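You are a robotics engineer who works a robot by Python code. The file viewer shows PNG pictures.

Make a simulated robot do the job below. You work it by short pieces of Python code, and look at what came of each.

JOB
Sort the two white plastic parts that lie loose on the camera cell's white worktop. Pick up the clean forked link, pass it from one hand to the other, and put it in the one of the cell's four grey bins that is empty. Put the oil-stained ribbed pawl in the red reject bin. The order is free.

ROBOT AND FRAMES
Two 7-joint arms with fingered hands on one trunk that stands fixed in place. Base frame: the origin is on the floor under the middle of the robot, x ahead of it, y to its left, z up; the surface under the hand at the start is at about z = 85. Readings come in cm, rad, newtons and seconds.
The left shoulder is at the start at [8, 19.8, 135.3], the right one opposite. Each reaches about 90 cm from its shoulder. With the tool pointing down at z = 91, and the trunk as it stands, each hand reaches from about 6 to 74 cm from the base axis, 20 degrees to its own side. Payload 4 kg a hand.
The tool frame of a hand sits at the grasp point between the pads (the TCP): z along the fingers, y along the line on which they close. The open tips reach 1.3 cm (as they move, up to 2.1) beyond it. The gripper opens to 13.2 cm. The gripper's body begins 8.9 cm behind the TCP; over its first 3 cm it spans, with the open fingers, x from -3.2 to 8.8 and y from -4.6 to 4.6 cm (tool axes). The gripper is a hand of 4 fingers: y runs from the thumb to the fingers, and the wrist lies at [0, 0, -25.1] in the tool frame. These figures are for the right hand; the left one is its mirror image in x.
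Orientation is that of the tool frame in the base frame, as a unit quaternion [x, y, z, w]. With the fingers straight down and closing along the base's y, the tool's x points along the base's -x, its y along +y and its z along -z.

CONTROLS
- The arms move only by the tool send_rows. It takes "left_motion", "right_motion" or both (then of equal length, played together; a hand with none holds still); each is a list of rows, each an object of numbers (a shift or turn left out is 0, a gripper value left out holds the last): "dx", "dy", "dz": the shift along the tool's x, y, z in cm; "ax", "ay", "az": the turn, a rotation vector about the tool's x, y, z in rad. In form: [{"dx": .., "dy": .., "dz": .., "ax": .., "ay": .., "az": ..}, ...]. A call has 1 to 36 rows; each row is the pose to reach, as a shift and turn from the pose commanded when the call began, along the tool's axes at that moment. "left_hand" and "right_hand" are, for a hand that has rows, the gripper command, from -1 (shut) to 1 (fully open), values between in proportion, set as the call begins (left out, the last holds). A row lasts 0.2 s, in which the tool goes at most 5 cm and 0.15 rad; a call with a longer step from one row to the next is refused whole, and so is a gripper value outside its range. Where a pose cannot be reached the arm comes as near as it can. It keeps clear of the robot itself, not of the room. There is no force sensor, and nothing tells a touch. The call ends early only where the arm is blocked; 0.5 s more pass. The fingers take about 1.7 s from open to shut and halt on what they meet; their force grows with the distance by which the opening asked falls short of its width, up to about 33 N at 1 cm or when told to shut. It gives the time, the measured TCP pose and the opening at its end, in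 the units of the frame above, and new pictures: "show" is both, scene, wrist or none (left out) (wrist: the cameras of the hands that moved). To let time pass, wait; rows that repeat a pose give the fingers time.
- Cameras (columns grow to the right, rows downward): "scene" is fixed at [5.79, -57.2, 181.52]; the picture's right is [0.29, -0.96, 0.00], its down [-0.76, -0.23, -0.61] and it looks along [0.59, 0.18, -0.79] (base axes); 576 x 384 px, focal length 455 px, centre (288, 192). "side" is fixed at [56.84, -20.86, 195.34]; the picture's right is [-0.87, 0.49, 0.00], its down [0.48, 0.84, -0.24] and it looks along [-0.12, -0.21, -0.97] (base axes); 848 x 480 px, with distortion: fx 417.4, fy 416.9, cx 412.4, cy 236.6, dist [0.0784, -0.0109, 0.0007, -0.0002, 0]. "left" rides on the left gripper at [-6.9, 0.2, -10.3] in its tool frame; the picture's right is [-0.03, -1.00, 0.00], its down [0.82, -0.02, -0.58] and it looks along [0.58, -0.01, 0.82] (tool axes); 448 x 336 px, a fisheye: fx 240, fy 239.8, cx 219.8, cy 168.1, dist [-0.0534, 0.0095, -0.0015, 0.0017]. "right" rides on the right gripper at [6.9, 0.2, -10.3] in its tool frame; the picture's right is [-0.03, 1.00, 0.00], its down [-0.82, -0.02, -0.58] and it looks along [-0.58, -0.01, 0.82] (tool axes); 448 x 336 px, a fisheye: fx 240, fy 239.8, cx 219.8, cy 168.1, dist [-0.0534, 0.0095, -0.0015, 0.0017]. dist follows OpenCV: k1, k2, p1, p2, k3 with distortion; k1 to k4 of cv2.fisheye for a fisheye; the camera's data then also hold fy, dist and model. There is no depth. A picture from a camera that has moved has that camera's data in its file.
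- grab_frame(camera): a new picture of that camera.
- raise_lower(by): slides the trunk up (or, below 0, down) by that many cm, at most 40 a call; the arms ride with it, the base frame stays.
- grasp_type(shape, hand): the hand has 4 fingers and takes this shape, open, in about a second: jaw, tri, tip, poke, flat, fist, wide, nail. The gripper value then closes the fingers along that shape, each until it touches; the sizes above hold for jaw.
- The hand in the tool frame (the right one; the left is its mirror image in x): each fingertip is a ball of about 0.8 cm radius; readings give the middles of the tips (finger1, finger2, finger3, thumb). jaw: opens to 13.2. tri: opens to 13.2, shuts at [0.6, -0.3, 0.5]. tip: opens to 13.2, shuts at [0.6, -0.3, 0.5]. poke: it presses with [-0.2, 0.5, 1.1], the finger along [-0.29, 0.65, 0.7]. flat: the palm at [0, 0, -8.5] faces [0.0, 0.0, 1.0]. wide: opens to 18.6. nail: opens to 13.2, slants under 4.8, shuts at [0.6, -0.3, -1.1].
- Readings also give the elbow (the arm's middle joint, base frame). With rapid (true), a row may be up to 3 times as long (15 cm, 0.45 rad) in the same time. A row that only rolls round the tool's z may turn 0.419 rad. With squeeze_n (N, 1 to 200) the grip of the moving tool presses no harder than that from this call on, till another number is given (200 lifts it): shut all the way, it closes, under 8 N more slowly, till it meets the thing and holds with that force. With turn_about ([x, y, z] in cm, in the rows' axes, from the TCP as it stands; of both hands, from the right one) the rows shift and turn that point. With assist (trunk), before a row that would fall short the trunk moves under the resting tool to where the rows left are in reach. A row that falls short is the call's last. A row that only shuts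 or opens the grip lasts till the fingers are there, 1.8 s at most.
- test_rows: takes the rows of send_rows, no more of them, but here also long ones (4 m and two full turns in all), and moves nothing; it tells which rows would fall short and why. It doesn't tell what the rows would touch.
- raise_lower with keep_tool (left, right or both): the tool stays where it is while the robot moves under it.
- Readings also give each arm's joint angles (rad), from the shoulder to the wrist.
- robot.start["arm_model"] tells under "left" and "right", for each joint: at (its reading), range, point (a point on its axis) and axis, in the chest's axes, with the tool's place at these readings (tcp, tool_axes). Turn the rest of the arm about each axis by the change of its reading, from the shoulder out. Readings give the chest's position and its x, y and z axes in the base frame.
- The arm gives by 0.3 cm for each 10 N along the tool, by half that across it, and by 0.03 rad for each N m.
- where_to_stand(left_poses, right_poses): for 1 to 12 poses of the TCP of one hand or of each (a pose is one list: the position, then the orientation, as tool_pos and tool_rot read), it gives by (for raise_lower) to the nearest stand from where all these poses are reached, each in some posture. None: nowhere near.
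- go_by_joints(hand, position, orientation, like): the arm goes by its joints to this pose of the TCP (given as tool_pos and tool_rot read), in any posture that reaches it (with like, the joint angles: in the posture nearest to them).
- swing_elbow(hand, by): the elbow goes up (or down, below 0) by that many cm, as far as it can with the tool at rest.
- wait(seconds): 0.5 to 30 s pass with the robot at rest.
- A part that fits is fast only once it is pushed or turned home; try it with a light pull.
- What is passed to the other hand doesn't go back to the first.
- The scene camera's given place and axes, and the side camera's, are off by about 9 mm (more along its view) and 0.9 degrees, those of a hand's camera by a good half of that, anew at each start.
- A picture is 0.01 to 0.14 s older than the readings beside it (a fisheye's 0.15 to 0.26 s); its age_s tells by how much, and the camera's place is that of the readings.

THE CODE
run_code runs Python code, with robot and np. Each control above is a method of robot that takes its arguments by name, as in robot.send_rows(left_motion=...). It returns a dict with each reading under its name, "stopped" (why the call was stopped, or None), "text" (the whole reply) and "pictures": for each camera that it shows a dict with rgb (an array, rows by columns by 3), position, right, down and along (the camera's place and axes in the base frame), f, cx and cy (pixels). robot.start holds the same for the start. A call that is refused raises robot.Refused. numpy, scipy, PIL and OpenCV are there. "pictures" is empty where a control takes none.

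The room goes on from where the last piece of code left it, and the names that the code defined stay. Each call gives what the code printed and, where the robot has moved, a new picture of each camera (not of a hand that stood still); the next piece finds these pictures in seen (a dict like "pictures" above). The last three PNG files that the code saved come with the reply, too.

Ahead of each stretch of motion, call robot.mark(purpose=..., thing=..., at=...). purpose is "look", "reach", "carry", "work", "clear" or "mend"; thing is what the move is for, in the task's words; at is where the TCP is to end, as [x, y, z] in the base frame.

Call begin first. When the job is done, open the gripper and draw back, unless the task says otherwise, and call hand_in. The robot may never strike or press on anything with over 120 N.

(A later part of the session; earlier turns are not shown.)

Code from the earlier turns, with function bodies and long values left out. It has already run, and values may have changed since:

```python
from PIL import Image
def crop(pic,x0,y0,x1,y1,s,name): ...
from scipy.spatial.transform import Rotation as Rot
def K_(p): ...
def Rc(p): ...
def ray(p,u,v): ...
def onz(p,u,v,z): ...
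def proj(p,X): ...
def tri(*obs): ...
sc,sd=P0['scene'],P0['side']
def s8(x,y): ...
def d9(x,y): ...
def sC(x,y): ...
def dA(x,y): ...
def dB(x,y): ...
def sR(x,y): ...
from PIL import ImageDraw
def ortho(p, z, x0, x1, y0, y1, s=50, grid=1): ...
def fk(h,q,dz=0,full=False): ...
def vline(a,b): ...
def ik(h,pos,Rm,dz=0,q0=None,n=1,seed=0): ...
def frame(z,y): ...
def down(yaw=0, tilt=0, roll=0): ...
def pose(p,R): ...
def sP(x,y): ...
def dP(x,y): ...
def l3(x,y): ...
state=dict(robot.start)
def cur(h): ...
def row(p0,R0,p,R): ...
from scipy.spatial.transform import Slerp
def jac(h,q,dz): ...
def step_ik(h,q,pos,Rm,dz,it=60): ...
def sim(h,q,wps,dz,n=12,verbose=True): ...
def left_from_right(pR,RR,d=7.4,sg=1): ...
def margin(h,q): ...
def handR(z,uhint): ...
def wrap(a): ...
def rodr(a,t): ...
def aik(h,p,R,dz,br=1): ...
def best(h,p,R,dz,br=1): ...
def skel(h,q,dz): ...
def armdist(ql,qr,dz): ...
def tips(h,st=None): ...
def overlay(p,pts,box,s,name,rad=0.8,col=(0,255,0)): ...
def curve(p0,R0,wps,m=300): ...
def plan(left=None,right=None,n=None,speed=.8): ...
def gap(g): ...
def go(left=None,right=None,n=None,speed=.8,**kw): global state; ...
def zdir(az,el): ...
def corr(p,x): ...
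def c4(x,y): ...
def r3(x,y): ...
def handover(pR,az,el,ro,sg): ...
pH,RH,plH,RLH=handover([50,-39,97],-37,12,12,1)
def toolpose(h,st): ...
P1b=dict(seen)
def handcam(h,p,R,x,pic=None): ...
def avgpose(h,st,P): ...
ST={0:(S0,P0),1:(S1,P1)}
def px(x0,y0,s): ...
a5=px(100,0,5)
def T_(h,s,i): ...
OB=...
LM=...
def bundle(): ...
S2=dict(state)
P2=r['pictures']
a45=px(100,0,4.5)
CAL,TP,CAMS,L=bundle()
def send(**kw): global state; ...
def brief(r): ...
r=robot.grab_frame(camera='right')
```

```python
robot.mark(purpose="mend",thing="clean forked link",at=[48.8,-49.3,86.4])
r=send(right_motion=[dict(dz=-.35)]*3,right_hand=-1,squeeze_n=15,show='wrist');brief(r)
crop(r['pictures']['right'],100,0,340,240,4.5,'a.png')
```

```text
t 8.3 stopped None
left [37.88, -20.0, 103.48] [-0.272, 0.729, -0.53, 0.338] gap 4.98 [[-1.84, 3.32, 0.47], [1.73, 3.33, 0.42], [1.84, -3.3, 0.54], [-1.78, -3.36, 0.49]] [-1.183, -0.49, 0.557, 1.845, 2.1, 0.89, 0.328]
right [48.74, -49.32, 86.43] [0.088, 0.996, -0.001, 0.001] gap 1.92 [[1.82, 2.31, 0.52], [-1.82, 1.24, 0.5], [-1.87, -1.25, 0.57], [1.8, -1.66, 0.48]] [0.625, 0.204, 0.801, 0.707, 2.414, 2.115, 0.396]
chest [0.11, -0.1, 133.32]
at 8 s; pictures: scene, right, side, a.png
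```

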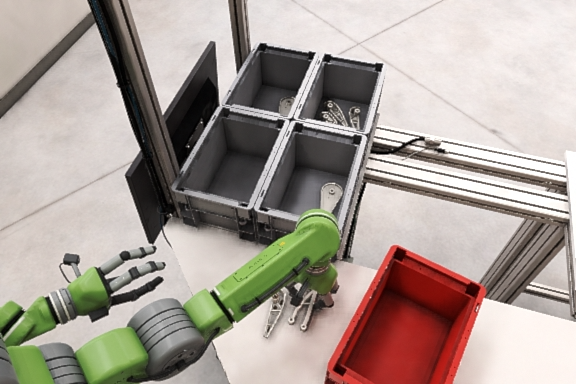

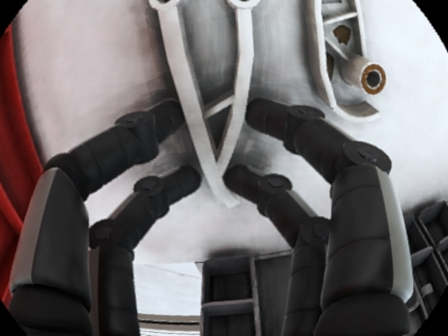

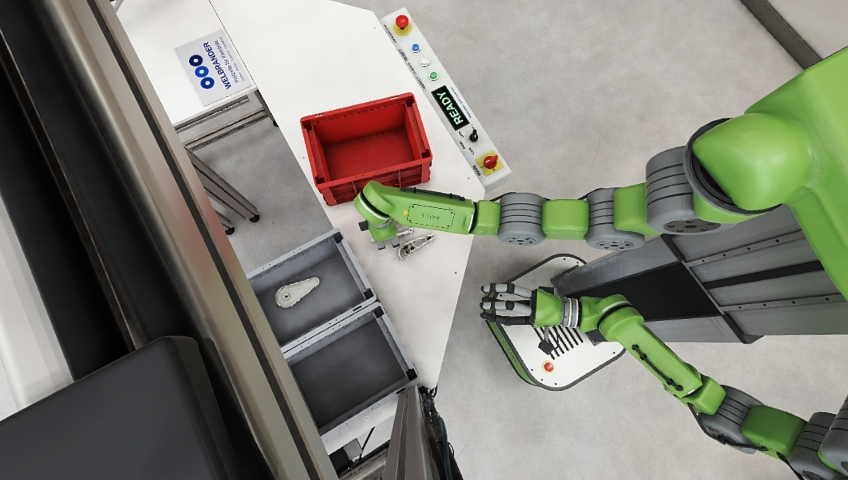

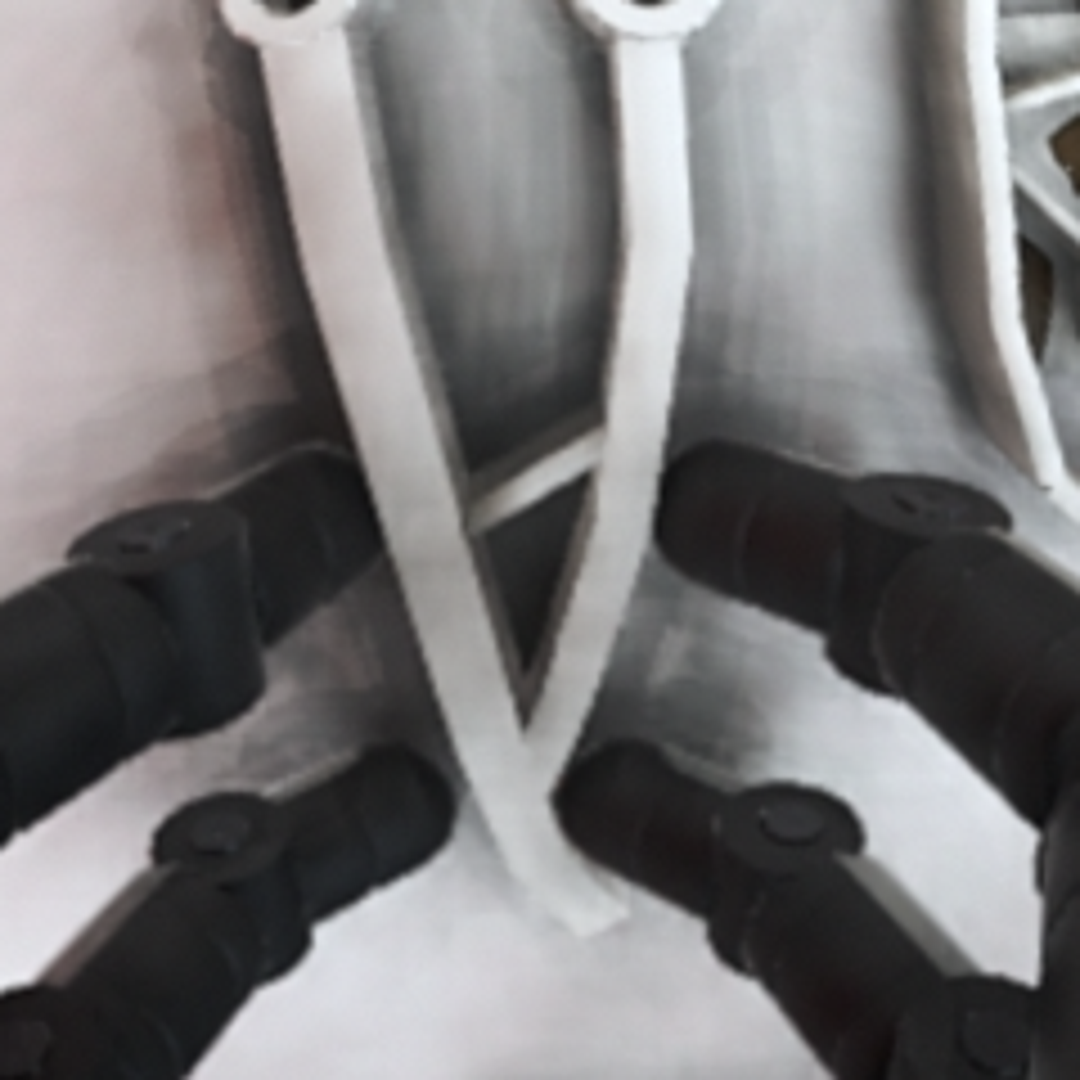

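```python
zl=zdir(-37,12);zr=RH[:,2]
RH=np.array([-zl,np.cross(zr,-zl),zr]).T
RLH=frame(zl,zr)
plH=pH+RH@[7.3,0,.45]
p0,R0=cur('right')
wr=[(p0+[0,0,1.5],R0),(p0+[0.1,1,5.5],Slerp([0,1],Rot.from_matrix([R0,RH]))(.15).as_matrix()),(pH,RH)]
wl=[(plH-6*zl,RLH)]
rows,poses=plan(wl,wr,n=11)
for p,R in poses['right']: print(p)
t=robot.test_rows(**rows)['text'];print(t)
if t.startswith('every row'):
    robot.mark(purpose="carry",thing="clean forked link",at=[float(a) for a in pH])
    r=send(**rows,show='both');brief(r);S3=dict(state);P3=r['pictures']
    crop(P3['right'],100,0,340,240,4.5,'a.png');crop(P3['left'],100,40,340,280,4.5,'b.png')
```

```text
[ 48.74 -49.32  87.46]
[ 48.76 -49.14  89.51]
[ 48.82 -48.48  91.63]
[ 48.91 -47.69  92.87]
[ 49.02 -46.75  93.95]
[ 49.15 -45.66  94.91]
[ 49.3  -44.41  95.71]
[ 49.48 -43.    96.34]
[ 49.69 -41.43  96.77]
[ 49.89 -39.85  96.97]
[ 50. -39.  97.]
every row is in reach
left fingertips at the last pose, as now bent (base frame): [[40.9, -29.0, 96.5], [38.7, -31.7, 95.8], [38.9, -33.6, 102.1], [41.2, -30.9, 102.8]]
right fingertips at the last pose, as now bent (base frame): [[50.0, -36.0, 97.2], [52.1, -38.9, 96.2], [50.6, -40.7, 95.7], [47.4, -39.1, 96.3]]
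t 11.0 stopped None
left [39.49, -31.05, 99.46] [-0.272, 0.729, -0.53, 0.338] gap 4.98 [[-1.84, 3.32, 0.47], [1.73, 3.33, 0.42], [1.84, -3.3, 0.54], [-1.78, -3.36, 0.49]] [-1.253, -0.087, 0.398, 1.473, 1.934, 0.855, 0.55]
right [50.04, -39.14, 96.74] [0.322, 0.935, 0.134, -0.068] gap 1.73 [[1.9, 2.18, 0.35], [-1.77, 0.96, 0.39], [-1.83, -0.92, 0.39], [1.86, -1.56, 0.4]] [0.553, 0.162, 1.189, 0.475, 2.262, 2.683, 0.635]
chest [0.23, -0.23, 133.37]
at 11 s; pictures: scene, right, left, side, a.png, b.png
```

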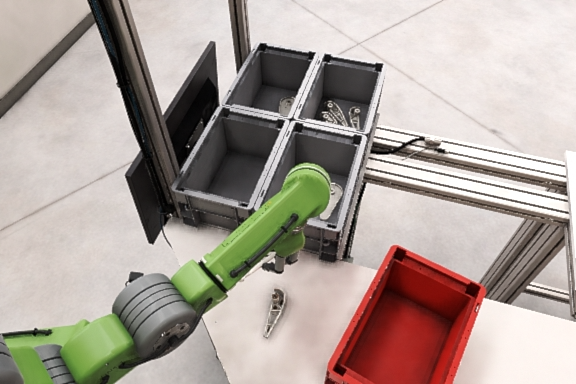

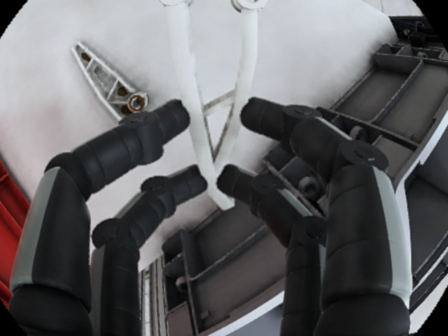

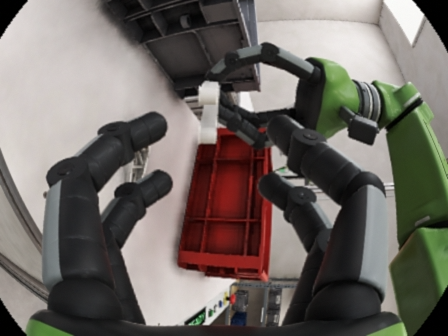

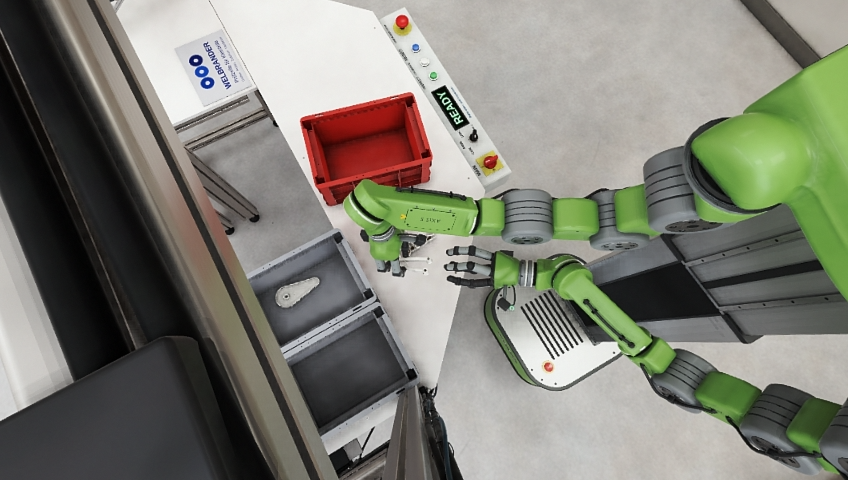

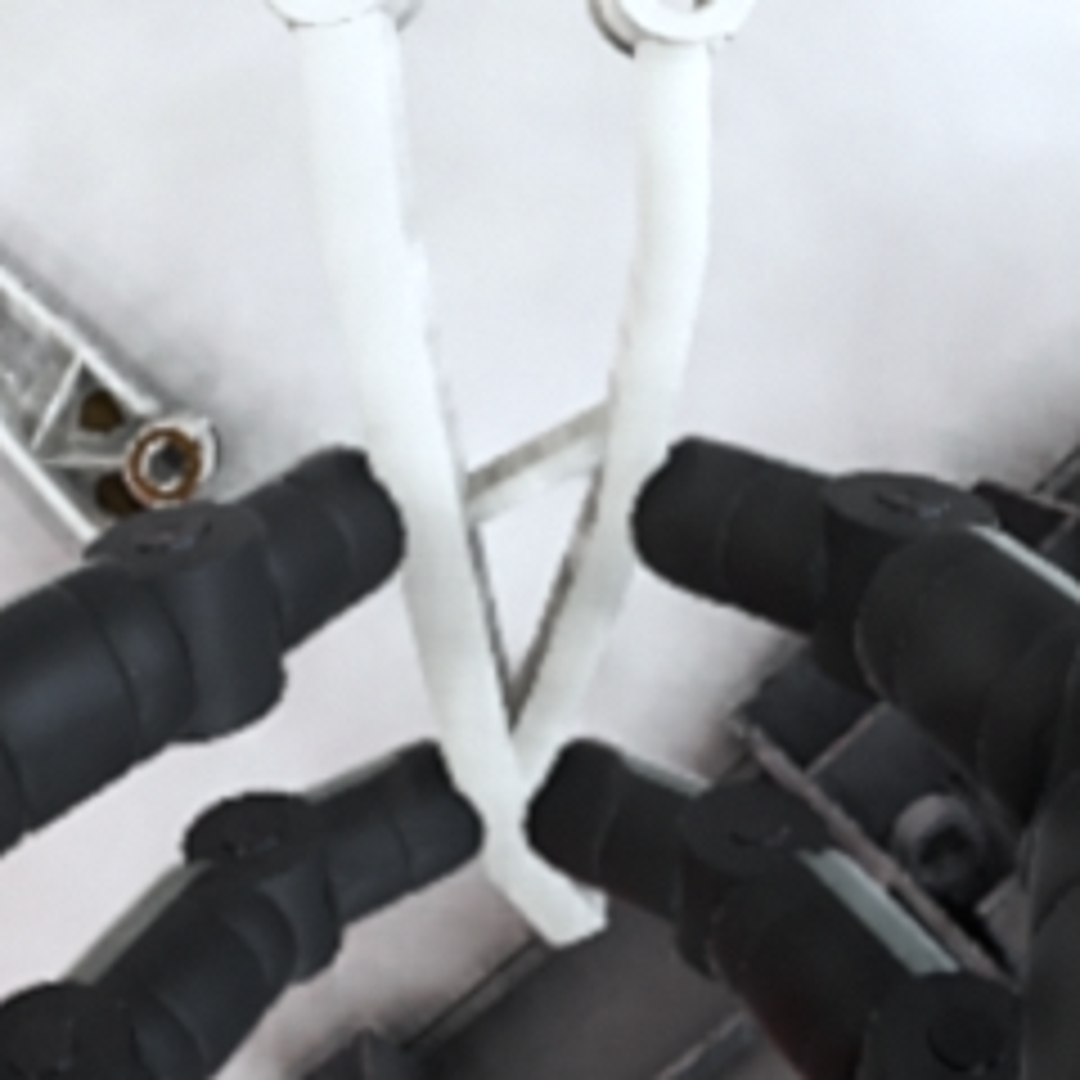

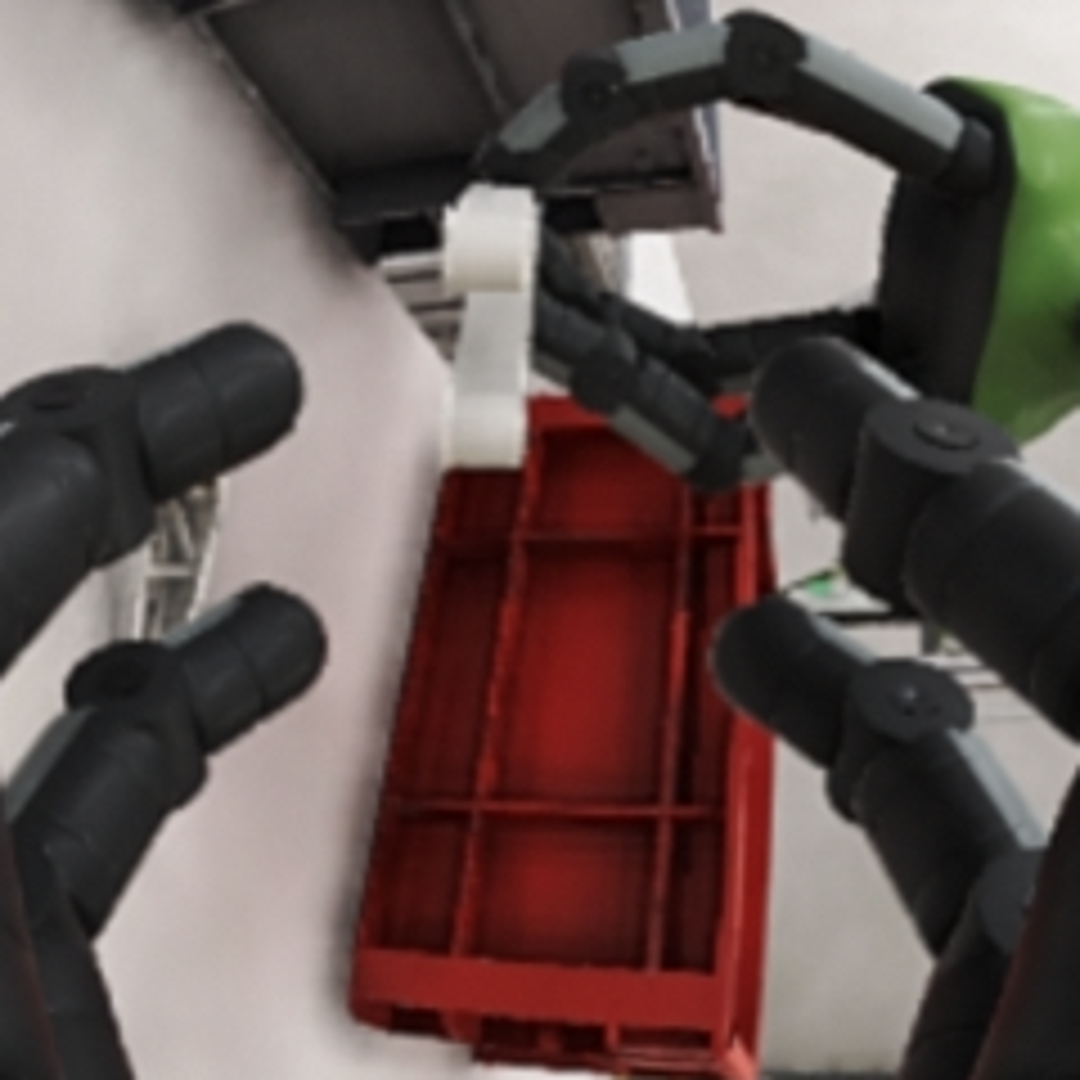

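```python
crop(seen['side'],380,235,500,300,10,'a.png');crop(P3['left'],180,60,250,160,10,'b.png');crop(P3['right'],140,0,290,40,8,'c.png')
pL,RL_=avgpose('left',S3,P3);pR_,RR_=avgpose('right',S3,P3)
cl=handcam('left',pL,RL_,CAL['left'],P3['left']);cr=handcam('right',pR_,RR_,CAL['right'],P3['right']);cs=corr(sd,CAL['side'])
b45=px(100,40,4.5)
for k,(ul,ur) in {'A':((523,430),(325,-28)),'B':((535,249),(680,-20))}.items():
    X,e=tri((cl,*b45(*ul)),(cr,*a45(*ur)));print(k,X,e,'inL',RL_.T@(X-pL),'inR',RR_.T@(X-pR_),'side px',proj(cs,X))
print('R in L',RL_.T@(pR_-pL))
overlay(cl,pR_+np.array(S3['right_fingertips'])@RR_.T,(150,30,330,170),6,'d.png')
```

```text
A [ 43.36 -35.63  97.77] [0.08, 0.08] inL [1.43 0.07 6.03] inR [ 7.42 -1.38  0.34] side px [[427.48 257.7 ]]
B [ 45.52 -33.45  98.49] [0.06, 0.06] inL [-1.7  -0.08  6.28] inR [7.16 1.76 0.2 ] side px [[424.25 269.42]]
R in L [ 0.02 -0.26 13.44]
at 11 s; pictures: b.png, c.png, d.png
```

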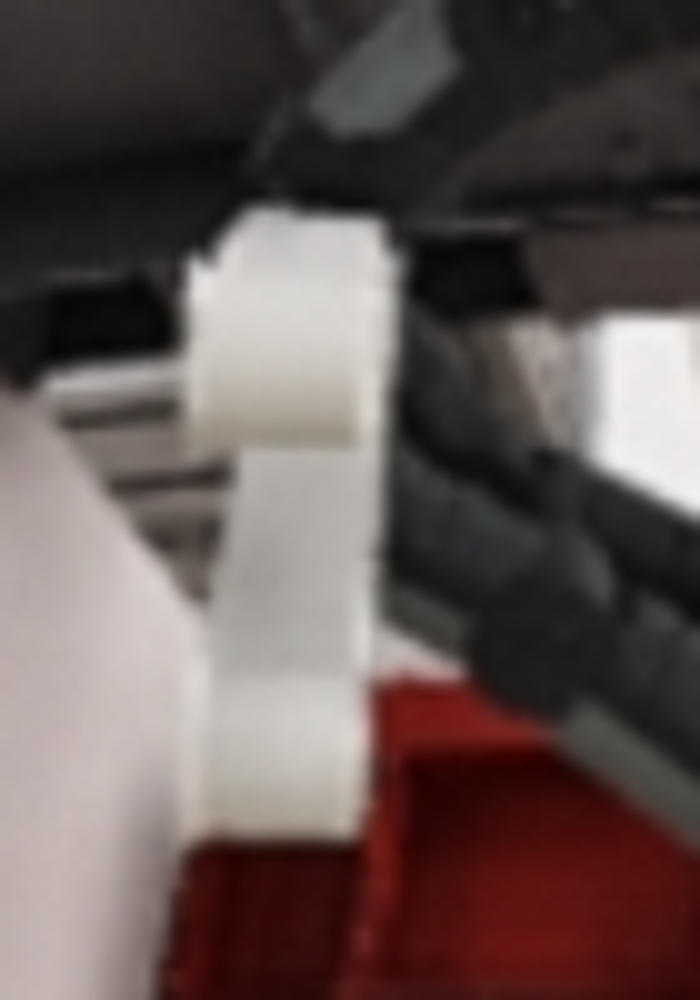

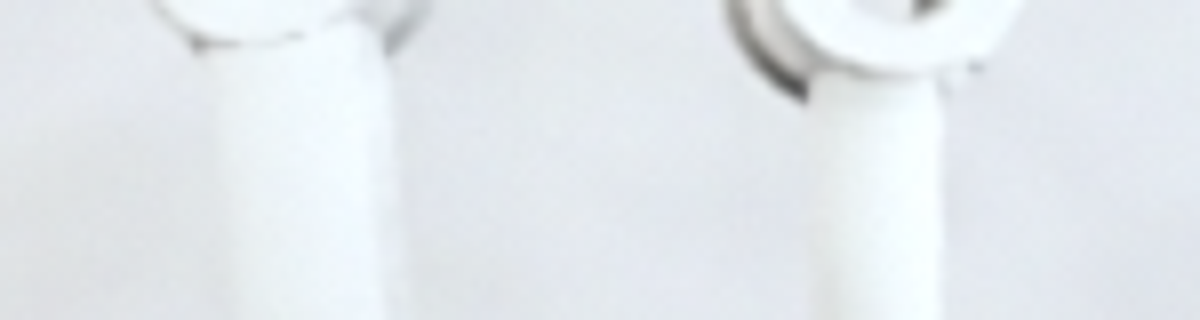

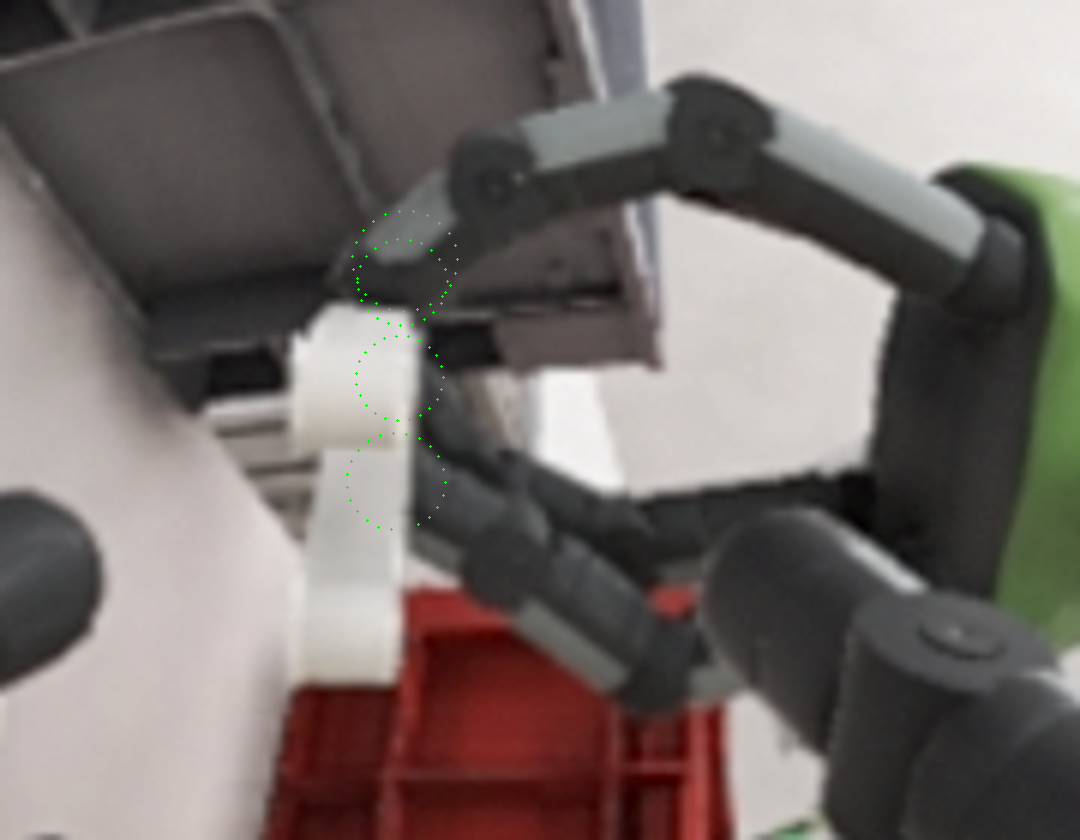

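```python
c=dict(cs);c['rgb']=seen['side']['rgb']
EA=pL+RL_@[1.43,.07,6.03];EB=pL+RL_@[-1.7,-.08,6.28]
overlay(c,[EA,EB]+list(pL+np.array(S3['left_fingertips'])@RL_.T),(380,235,500,300),10,'a.png',rad=.65,col=(255,0,0))
```

```text
at 11 s; pictures: a.png
```

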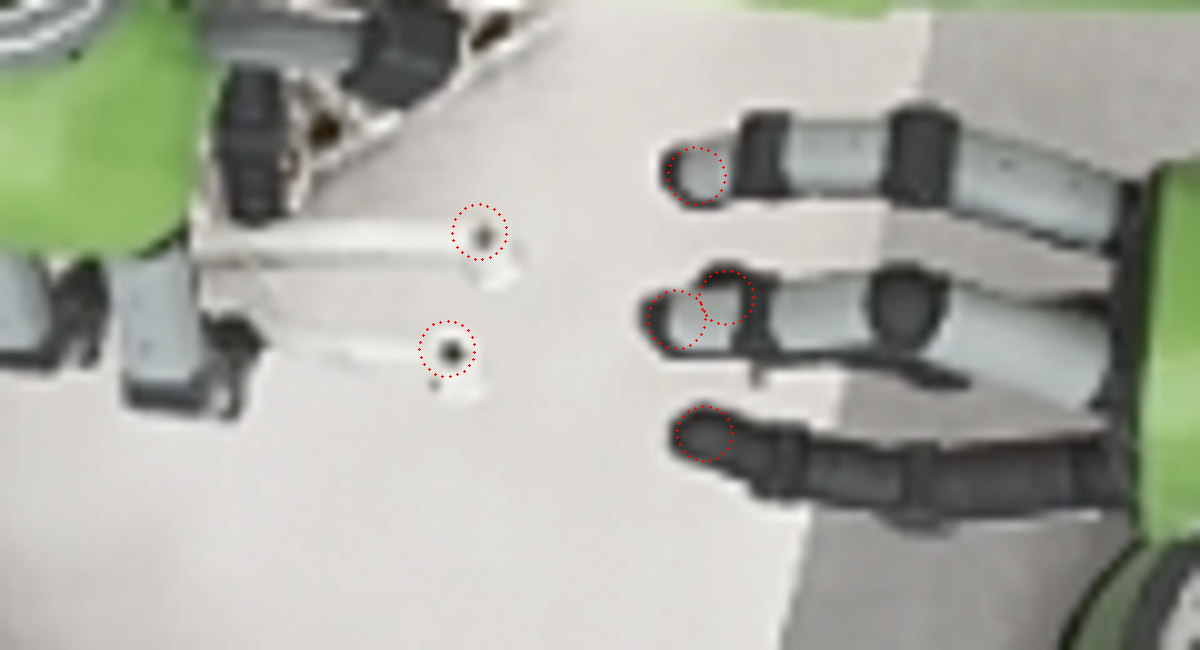

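```python
robot.mark(purpose="reach",thing="clean forked link",at=[float(a) for a in pL+RL_@[-.1,.7,5.75]])
r=send(left_motion=[dict(dx=-.1*f,dy=.7*g,dz=5.75*f,ay=.05*g) for f,g in((.2,.35),(.5,.75),(.8,1),(1,1))],left_hand=gap(3.6),show='both');brief(r)
S4=dict(state);P4=r['pictures']
pL,RL_=avgpose('left',S4,P4);cl=handcam('left',pL,RL_,CAL['left'],P4['left'])
print('eyes in L',RL_.T@(EA-pL),RL_.T@(EB-pL))
overlay(cl,[pL+RL_@[1.8,0,.5],pL+RL_@[-1.8,0,.5]],(120,60,320,240),5,'a.png',rad=.3,col=(255,0,0))
crop(robot.grab_frame(camera='side')['pictures']['side'],380,235,500,300,10,'b.png')
crop(robot.grab_frame(camera='right')['pictures']['right'],100,0,340,240,4,'c.png')
```

```text
t 12.3 stopped None
left [44.12, -34.04, 97.48] [-0.261, 0.736, -0.537, 0.319] gap 3.63 [[-1.76, 2.63, 0.6], [1.76, 2.56, 0.48], [1.84, -2.53, 0.45], [-1.78, -2.55, 0.55]] [-1.148, 0.058, 0.346, 1.3, 2.063, 0.663, 0.562]
right [50.0, -39.1, 96.74] [0.323, 0.934, 0.134, -0.068] gap 1.73 [[1.9, 2.18, 0.35], [-1.77, 0.96, 0.39], [-1.83, -0.92, 0.39], [1.86, -1.56, 0.4]] [0.552, 0.159, 1.192, 0.476, 2.258, 2.686, 0.634]
chest [0.25, -0.26, 133.38]
eyes in L [ 1.52 -0.68  0.31] [-1.62 -0.84  0.41]
at 12 s; pictures: scene, left, side, a.png, b.png, c.png
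```

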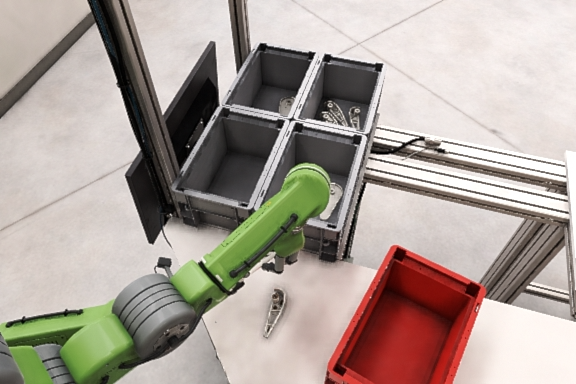

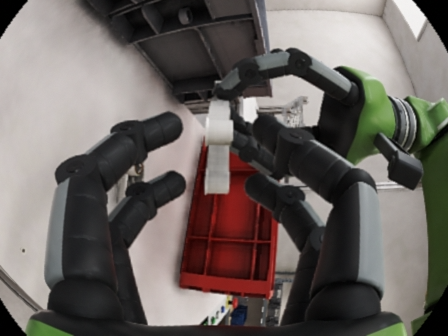

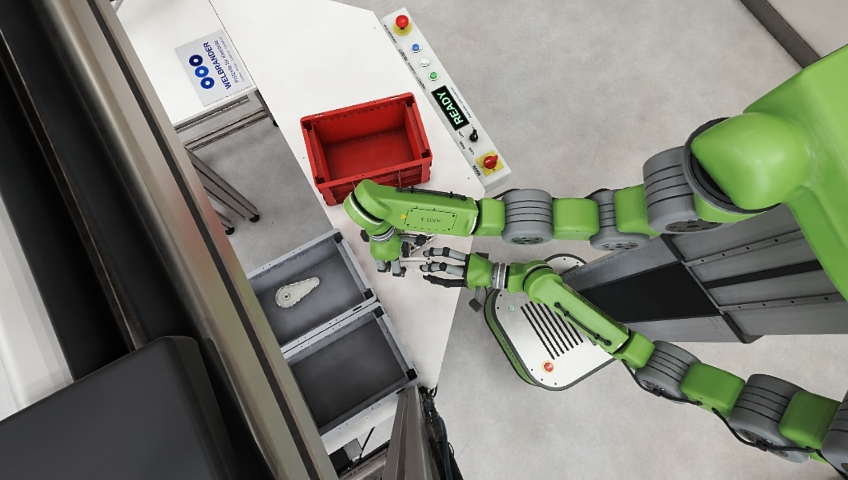

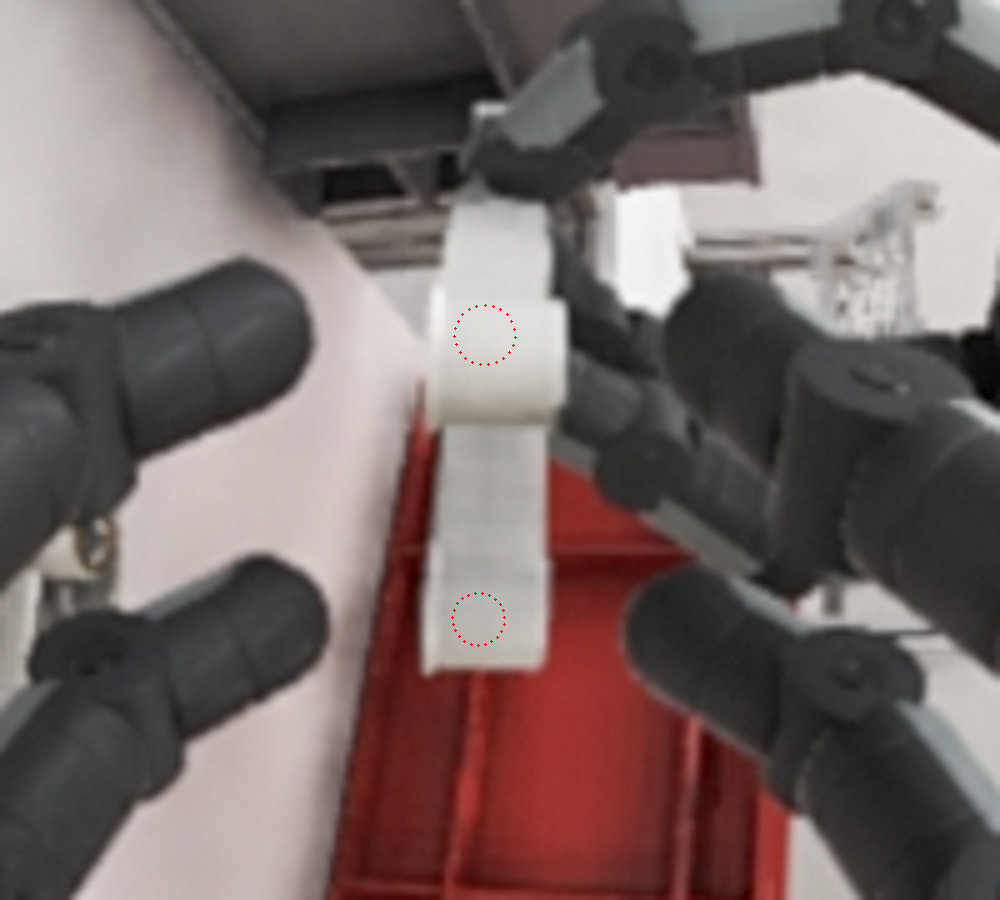

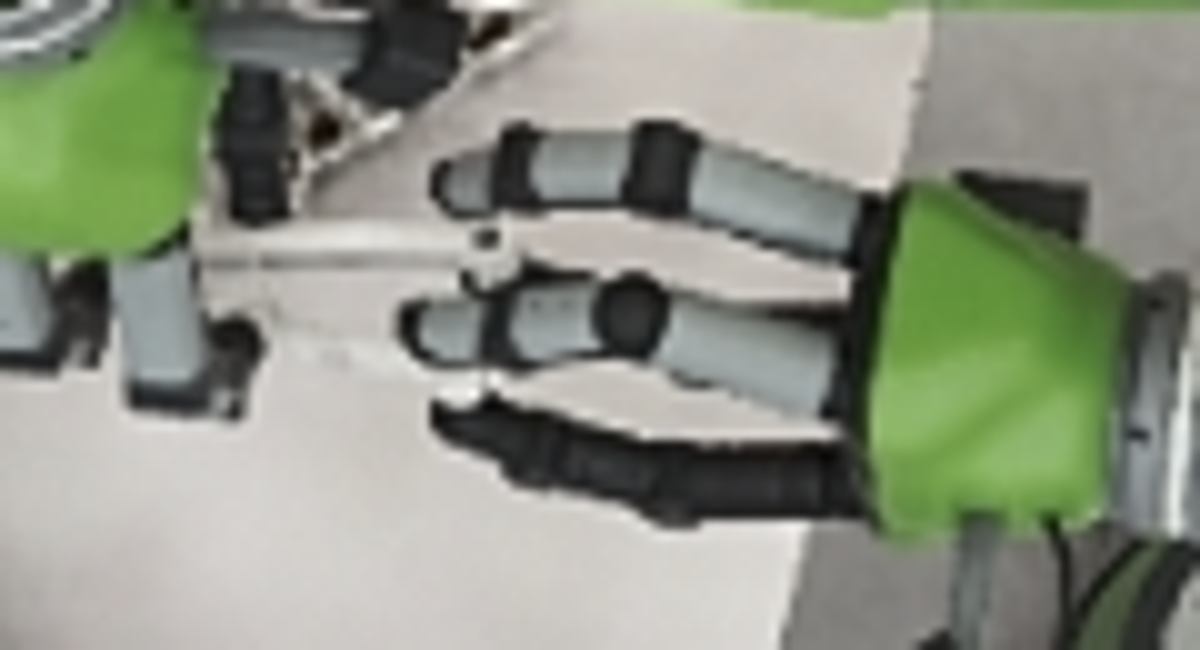

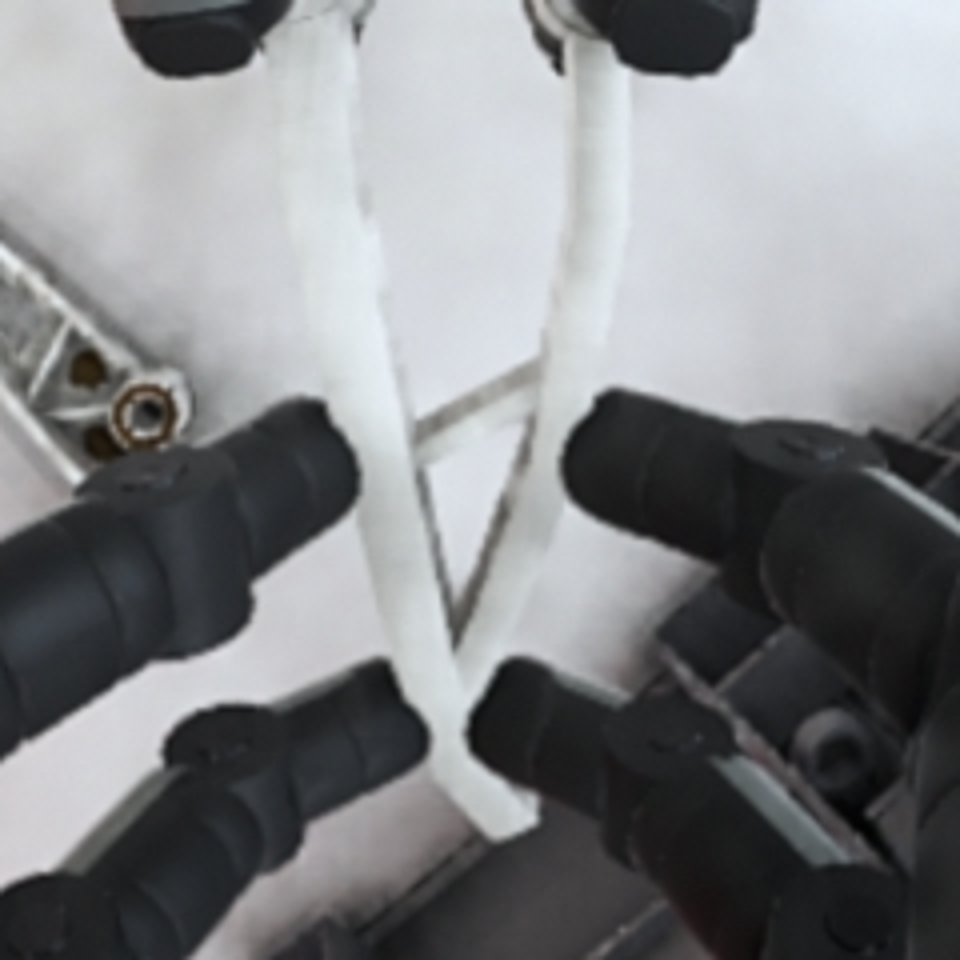

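```python
r=send(left_motion=[dict()],left_hand=-1,squeeze_n=15,show='both');brief(r)
crop(r['pictures']['left'],120,60,320,240,5,'a.png')
crop(robot.grab_frame(camera='side')['pictures']['side'],380,235,500,300,10,'b.png')
crop(robot.grab_frame(camera='right')['pictures']['right'],100,0,340,240,4,'c.png')
```

```text
t 14.2 stopped None
left [44.17, -34.08, 97.53] [-0.261, 0.736, -0.537, 0.319] gap 1.15 [[-1.8, 0.99, 0.41], [1.78, 1.13, 0.39], [1.81, -1.22, 0.54], [-1.81, -1.3, 0.49]] [-1.147, 0.059, 0.346, 1.299, 2.065, 0.661, 0.56]
right [49.93, -39.04, 96.88] [0.323, 0.934, 0.134, -0.068] gap 1.74 [[1.79, 1.98, 0.39], [-1.77, 0.96, 0.39], [-1.83, -0.92, 0.39], [1.86, -1.56, 0.4]] [0.552, 0.157, 1.192, 0.478, 2.26, 2.686, 0.634]
chest [0.24, -0.24, 133.38]
at 14 s; pictures: scene, left, side, a.png, b.png, c.png
```

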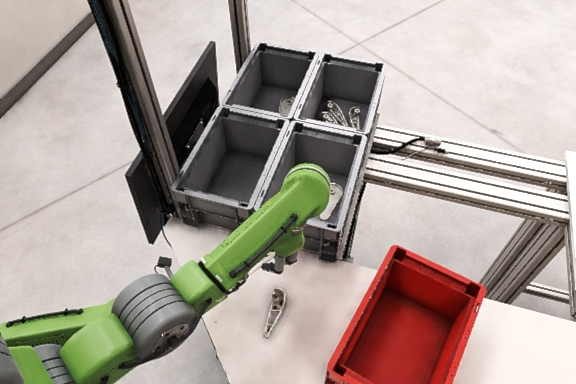

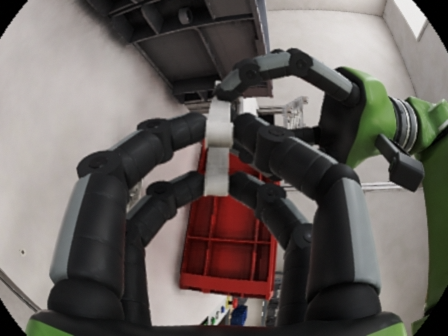

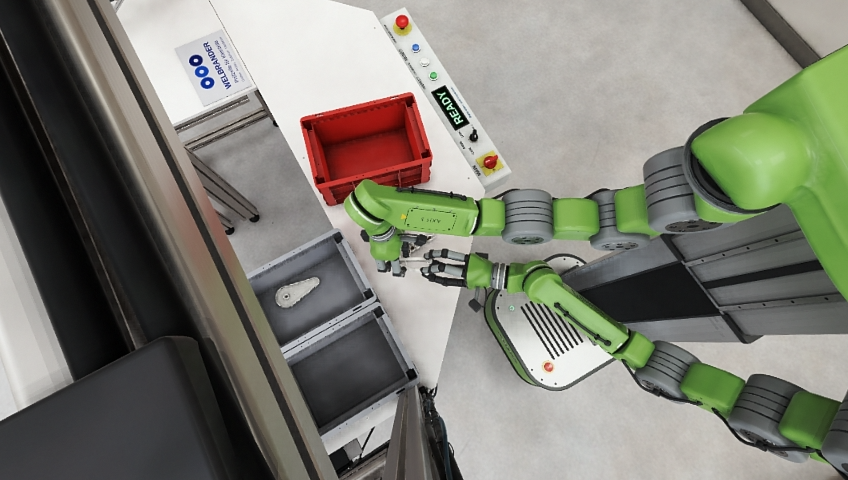

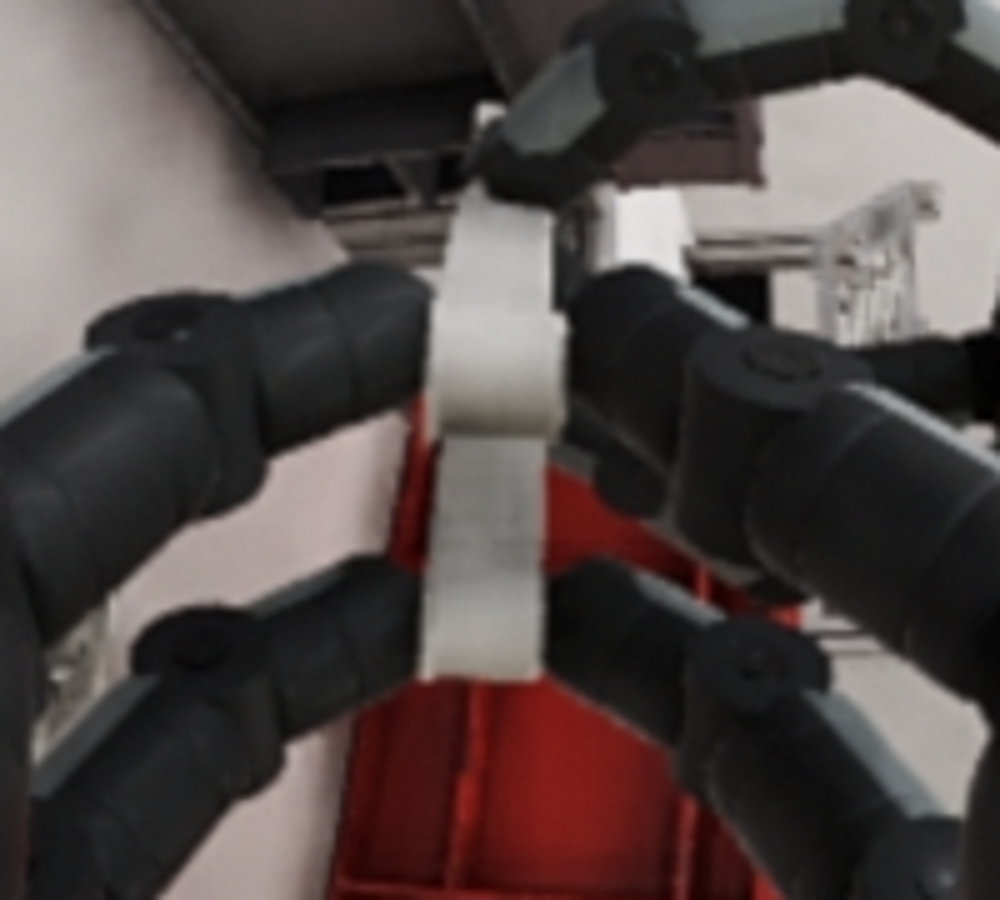

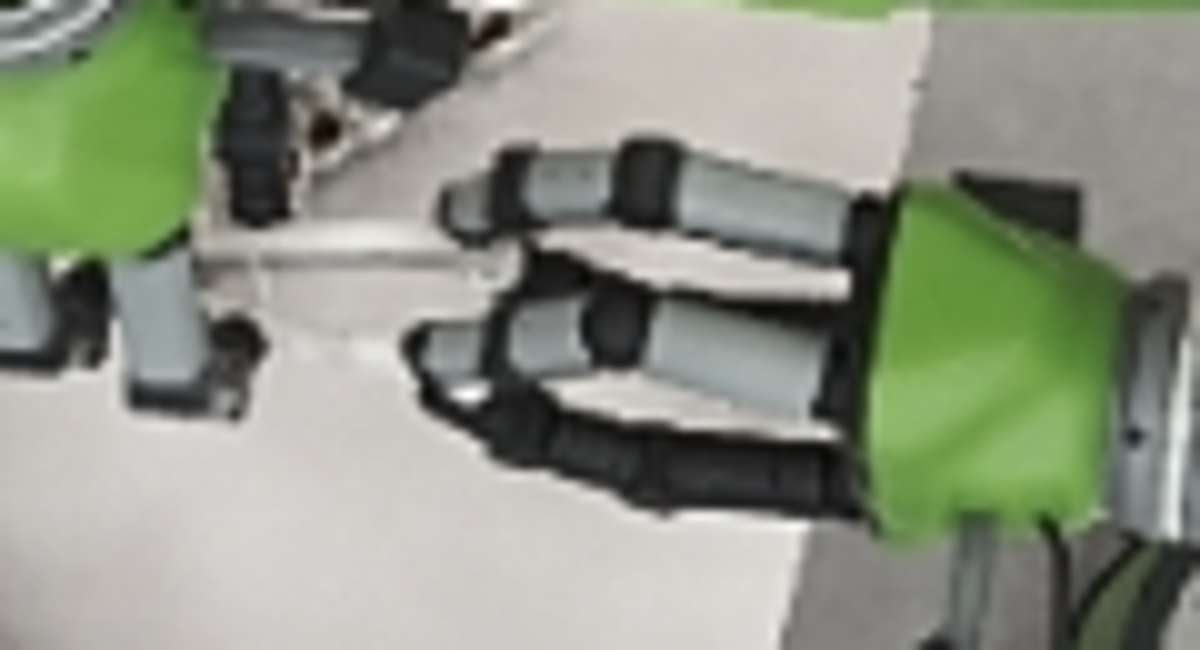

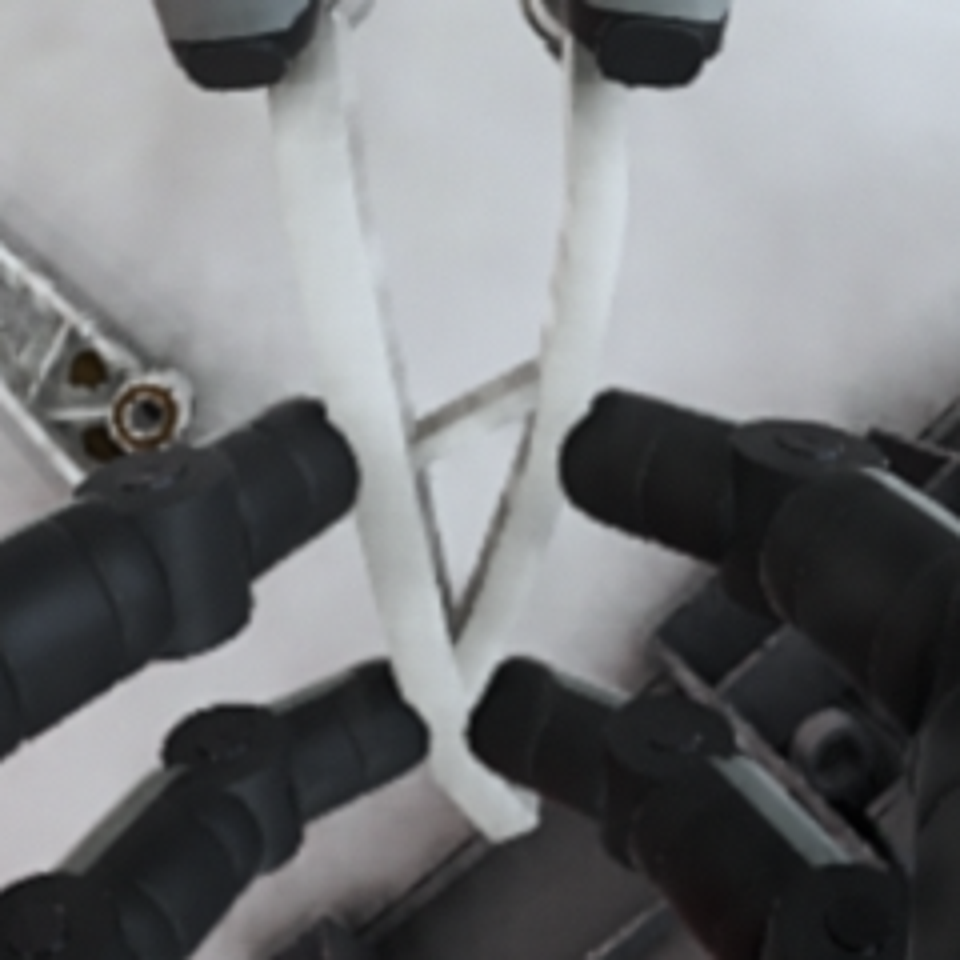

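```python
Sd5=robot.grab_frame(camera='side')['pictures']['side']
def boxov(pic,cam,h,p,R,box,s,bx):
    sg=1 if h=='left' else -1
    im=Image.fromarray(pic['rgb']).point(lambda v:int(255*(v/255)**0.7)).crop(box).resize(((box[2]-box[0])*s,(box[3]-box[1])*s),Image.BICUBIC);d=ImageDraw.Draw(im)
    cs_=[(x,y,z) for x in bx[0] for y in bx[1] for z in bx[2]]
    uv=(proj(cam,[p+R@[sg*x,y,z] for x,y,z in cs_])+.5-box[:2])*s
    for i in range(8):
        for j in range(i):
            if bin(i^j).count('1')==1: d.line([*uv[i],*uv[j]],fill=(255,0,0))
    return im
bx=((3,5.5),(-1.5,1.5),(-14.5,-11))
ims=[boxov(sd,cs,'left',*TP['left',0],(470,385,560,475),6,bx),boxov(sd,cs,'right',*TP['right',0],(345,0,435,90),6,bx),
 boxov(P1b['side'],cs,'right',*TP['right',1],(335,175,425,265),6,bx),boxov(P1b['side'],cs,'left',*TP['left',1],(510,265,600,355),6,bx),
 boxov(Sd5,cs,'left',*cur('left'),(440,225,530,315),6,bx),boxov(Sd5,cs,'right',*cur('right'),(335,185,425,275),6,bx)]
im=Image.new('RGB',(1620,1080))
for i,a in enumerate(ims): im.paste(a,(540*(i%3),540*(i//3)))
im.save('a.png')
csn=corr(sc,CAL['scene'])
def xline(a,b):
    o1,d1=ray(*a);o2,d2=ray(*b)
    s=np.linalg.solve(np.array([d1[1:],-d2[1:]]).T,(o2-o1)[1:]); return o1+s[0]*d1,o2+s[1]*d2
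print('floor left edge',xline((csn,*sC(445,530)[1:]),(cs,*dA(703,674)[1:])),xline((csn,*sC(380,668)[1:]),(cs,*dA(362,868)[1:])))
print('far floor corner', onz(csn,*sC(445,530)[1:],86),onz(csn,*sC(445,530)[1:],87))
c=dict(cs);c['rgb']=np.uint8(255*(sd['rgb']/255)**.6);ortho(c,99.4,50,86,-38,-4,s=28,grid=2).save('b.png')
c=dict(csn);c['rgb']=np.uint8(255*(sc['rgb']/255)**.6);crop(c,160,90,300,240,7,'c.png')
```

```text
floor left edge (array([ 85.88, -13.72,  83.75]), array([ 61.76, -13.72,  83.75])) (array([ 70.87, -14.35,  83.92]), array([ 85.07, -14.35,  83.92]))
far floor corner [ 84.02 -14.72  86.  ] [ 83.2  -15.17  87.  ]
at 14 s; pictures: a.png, b.png, c.png
```

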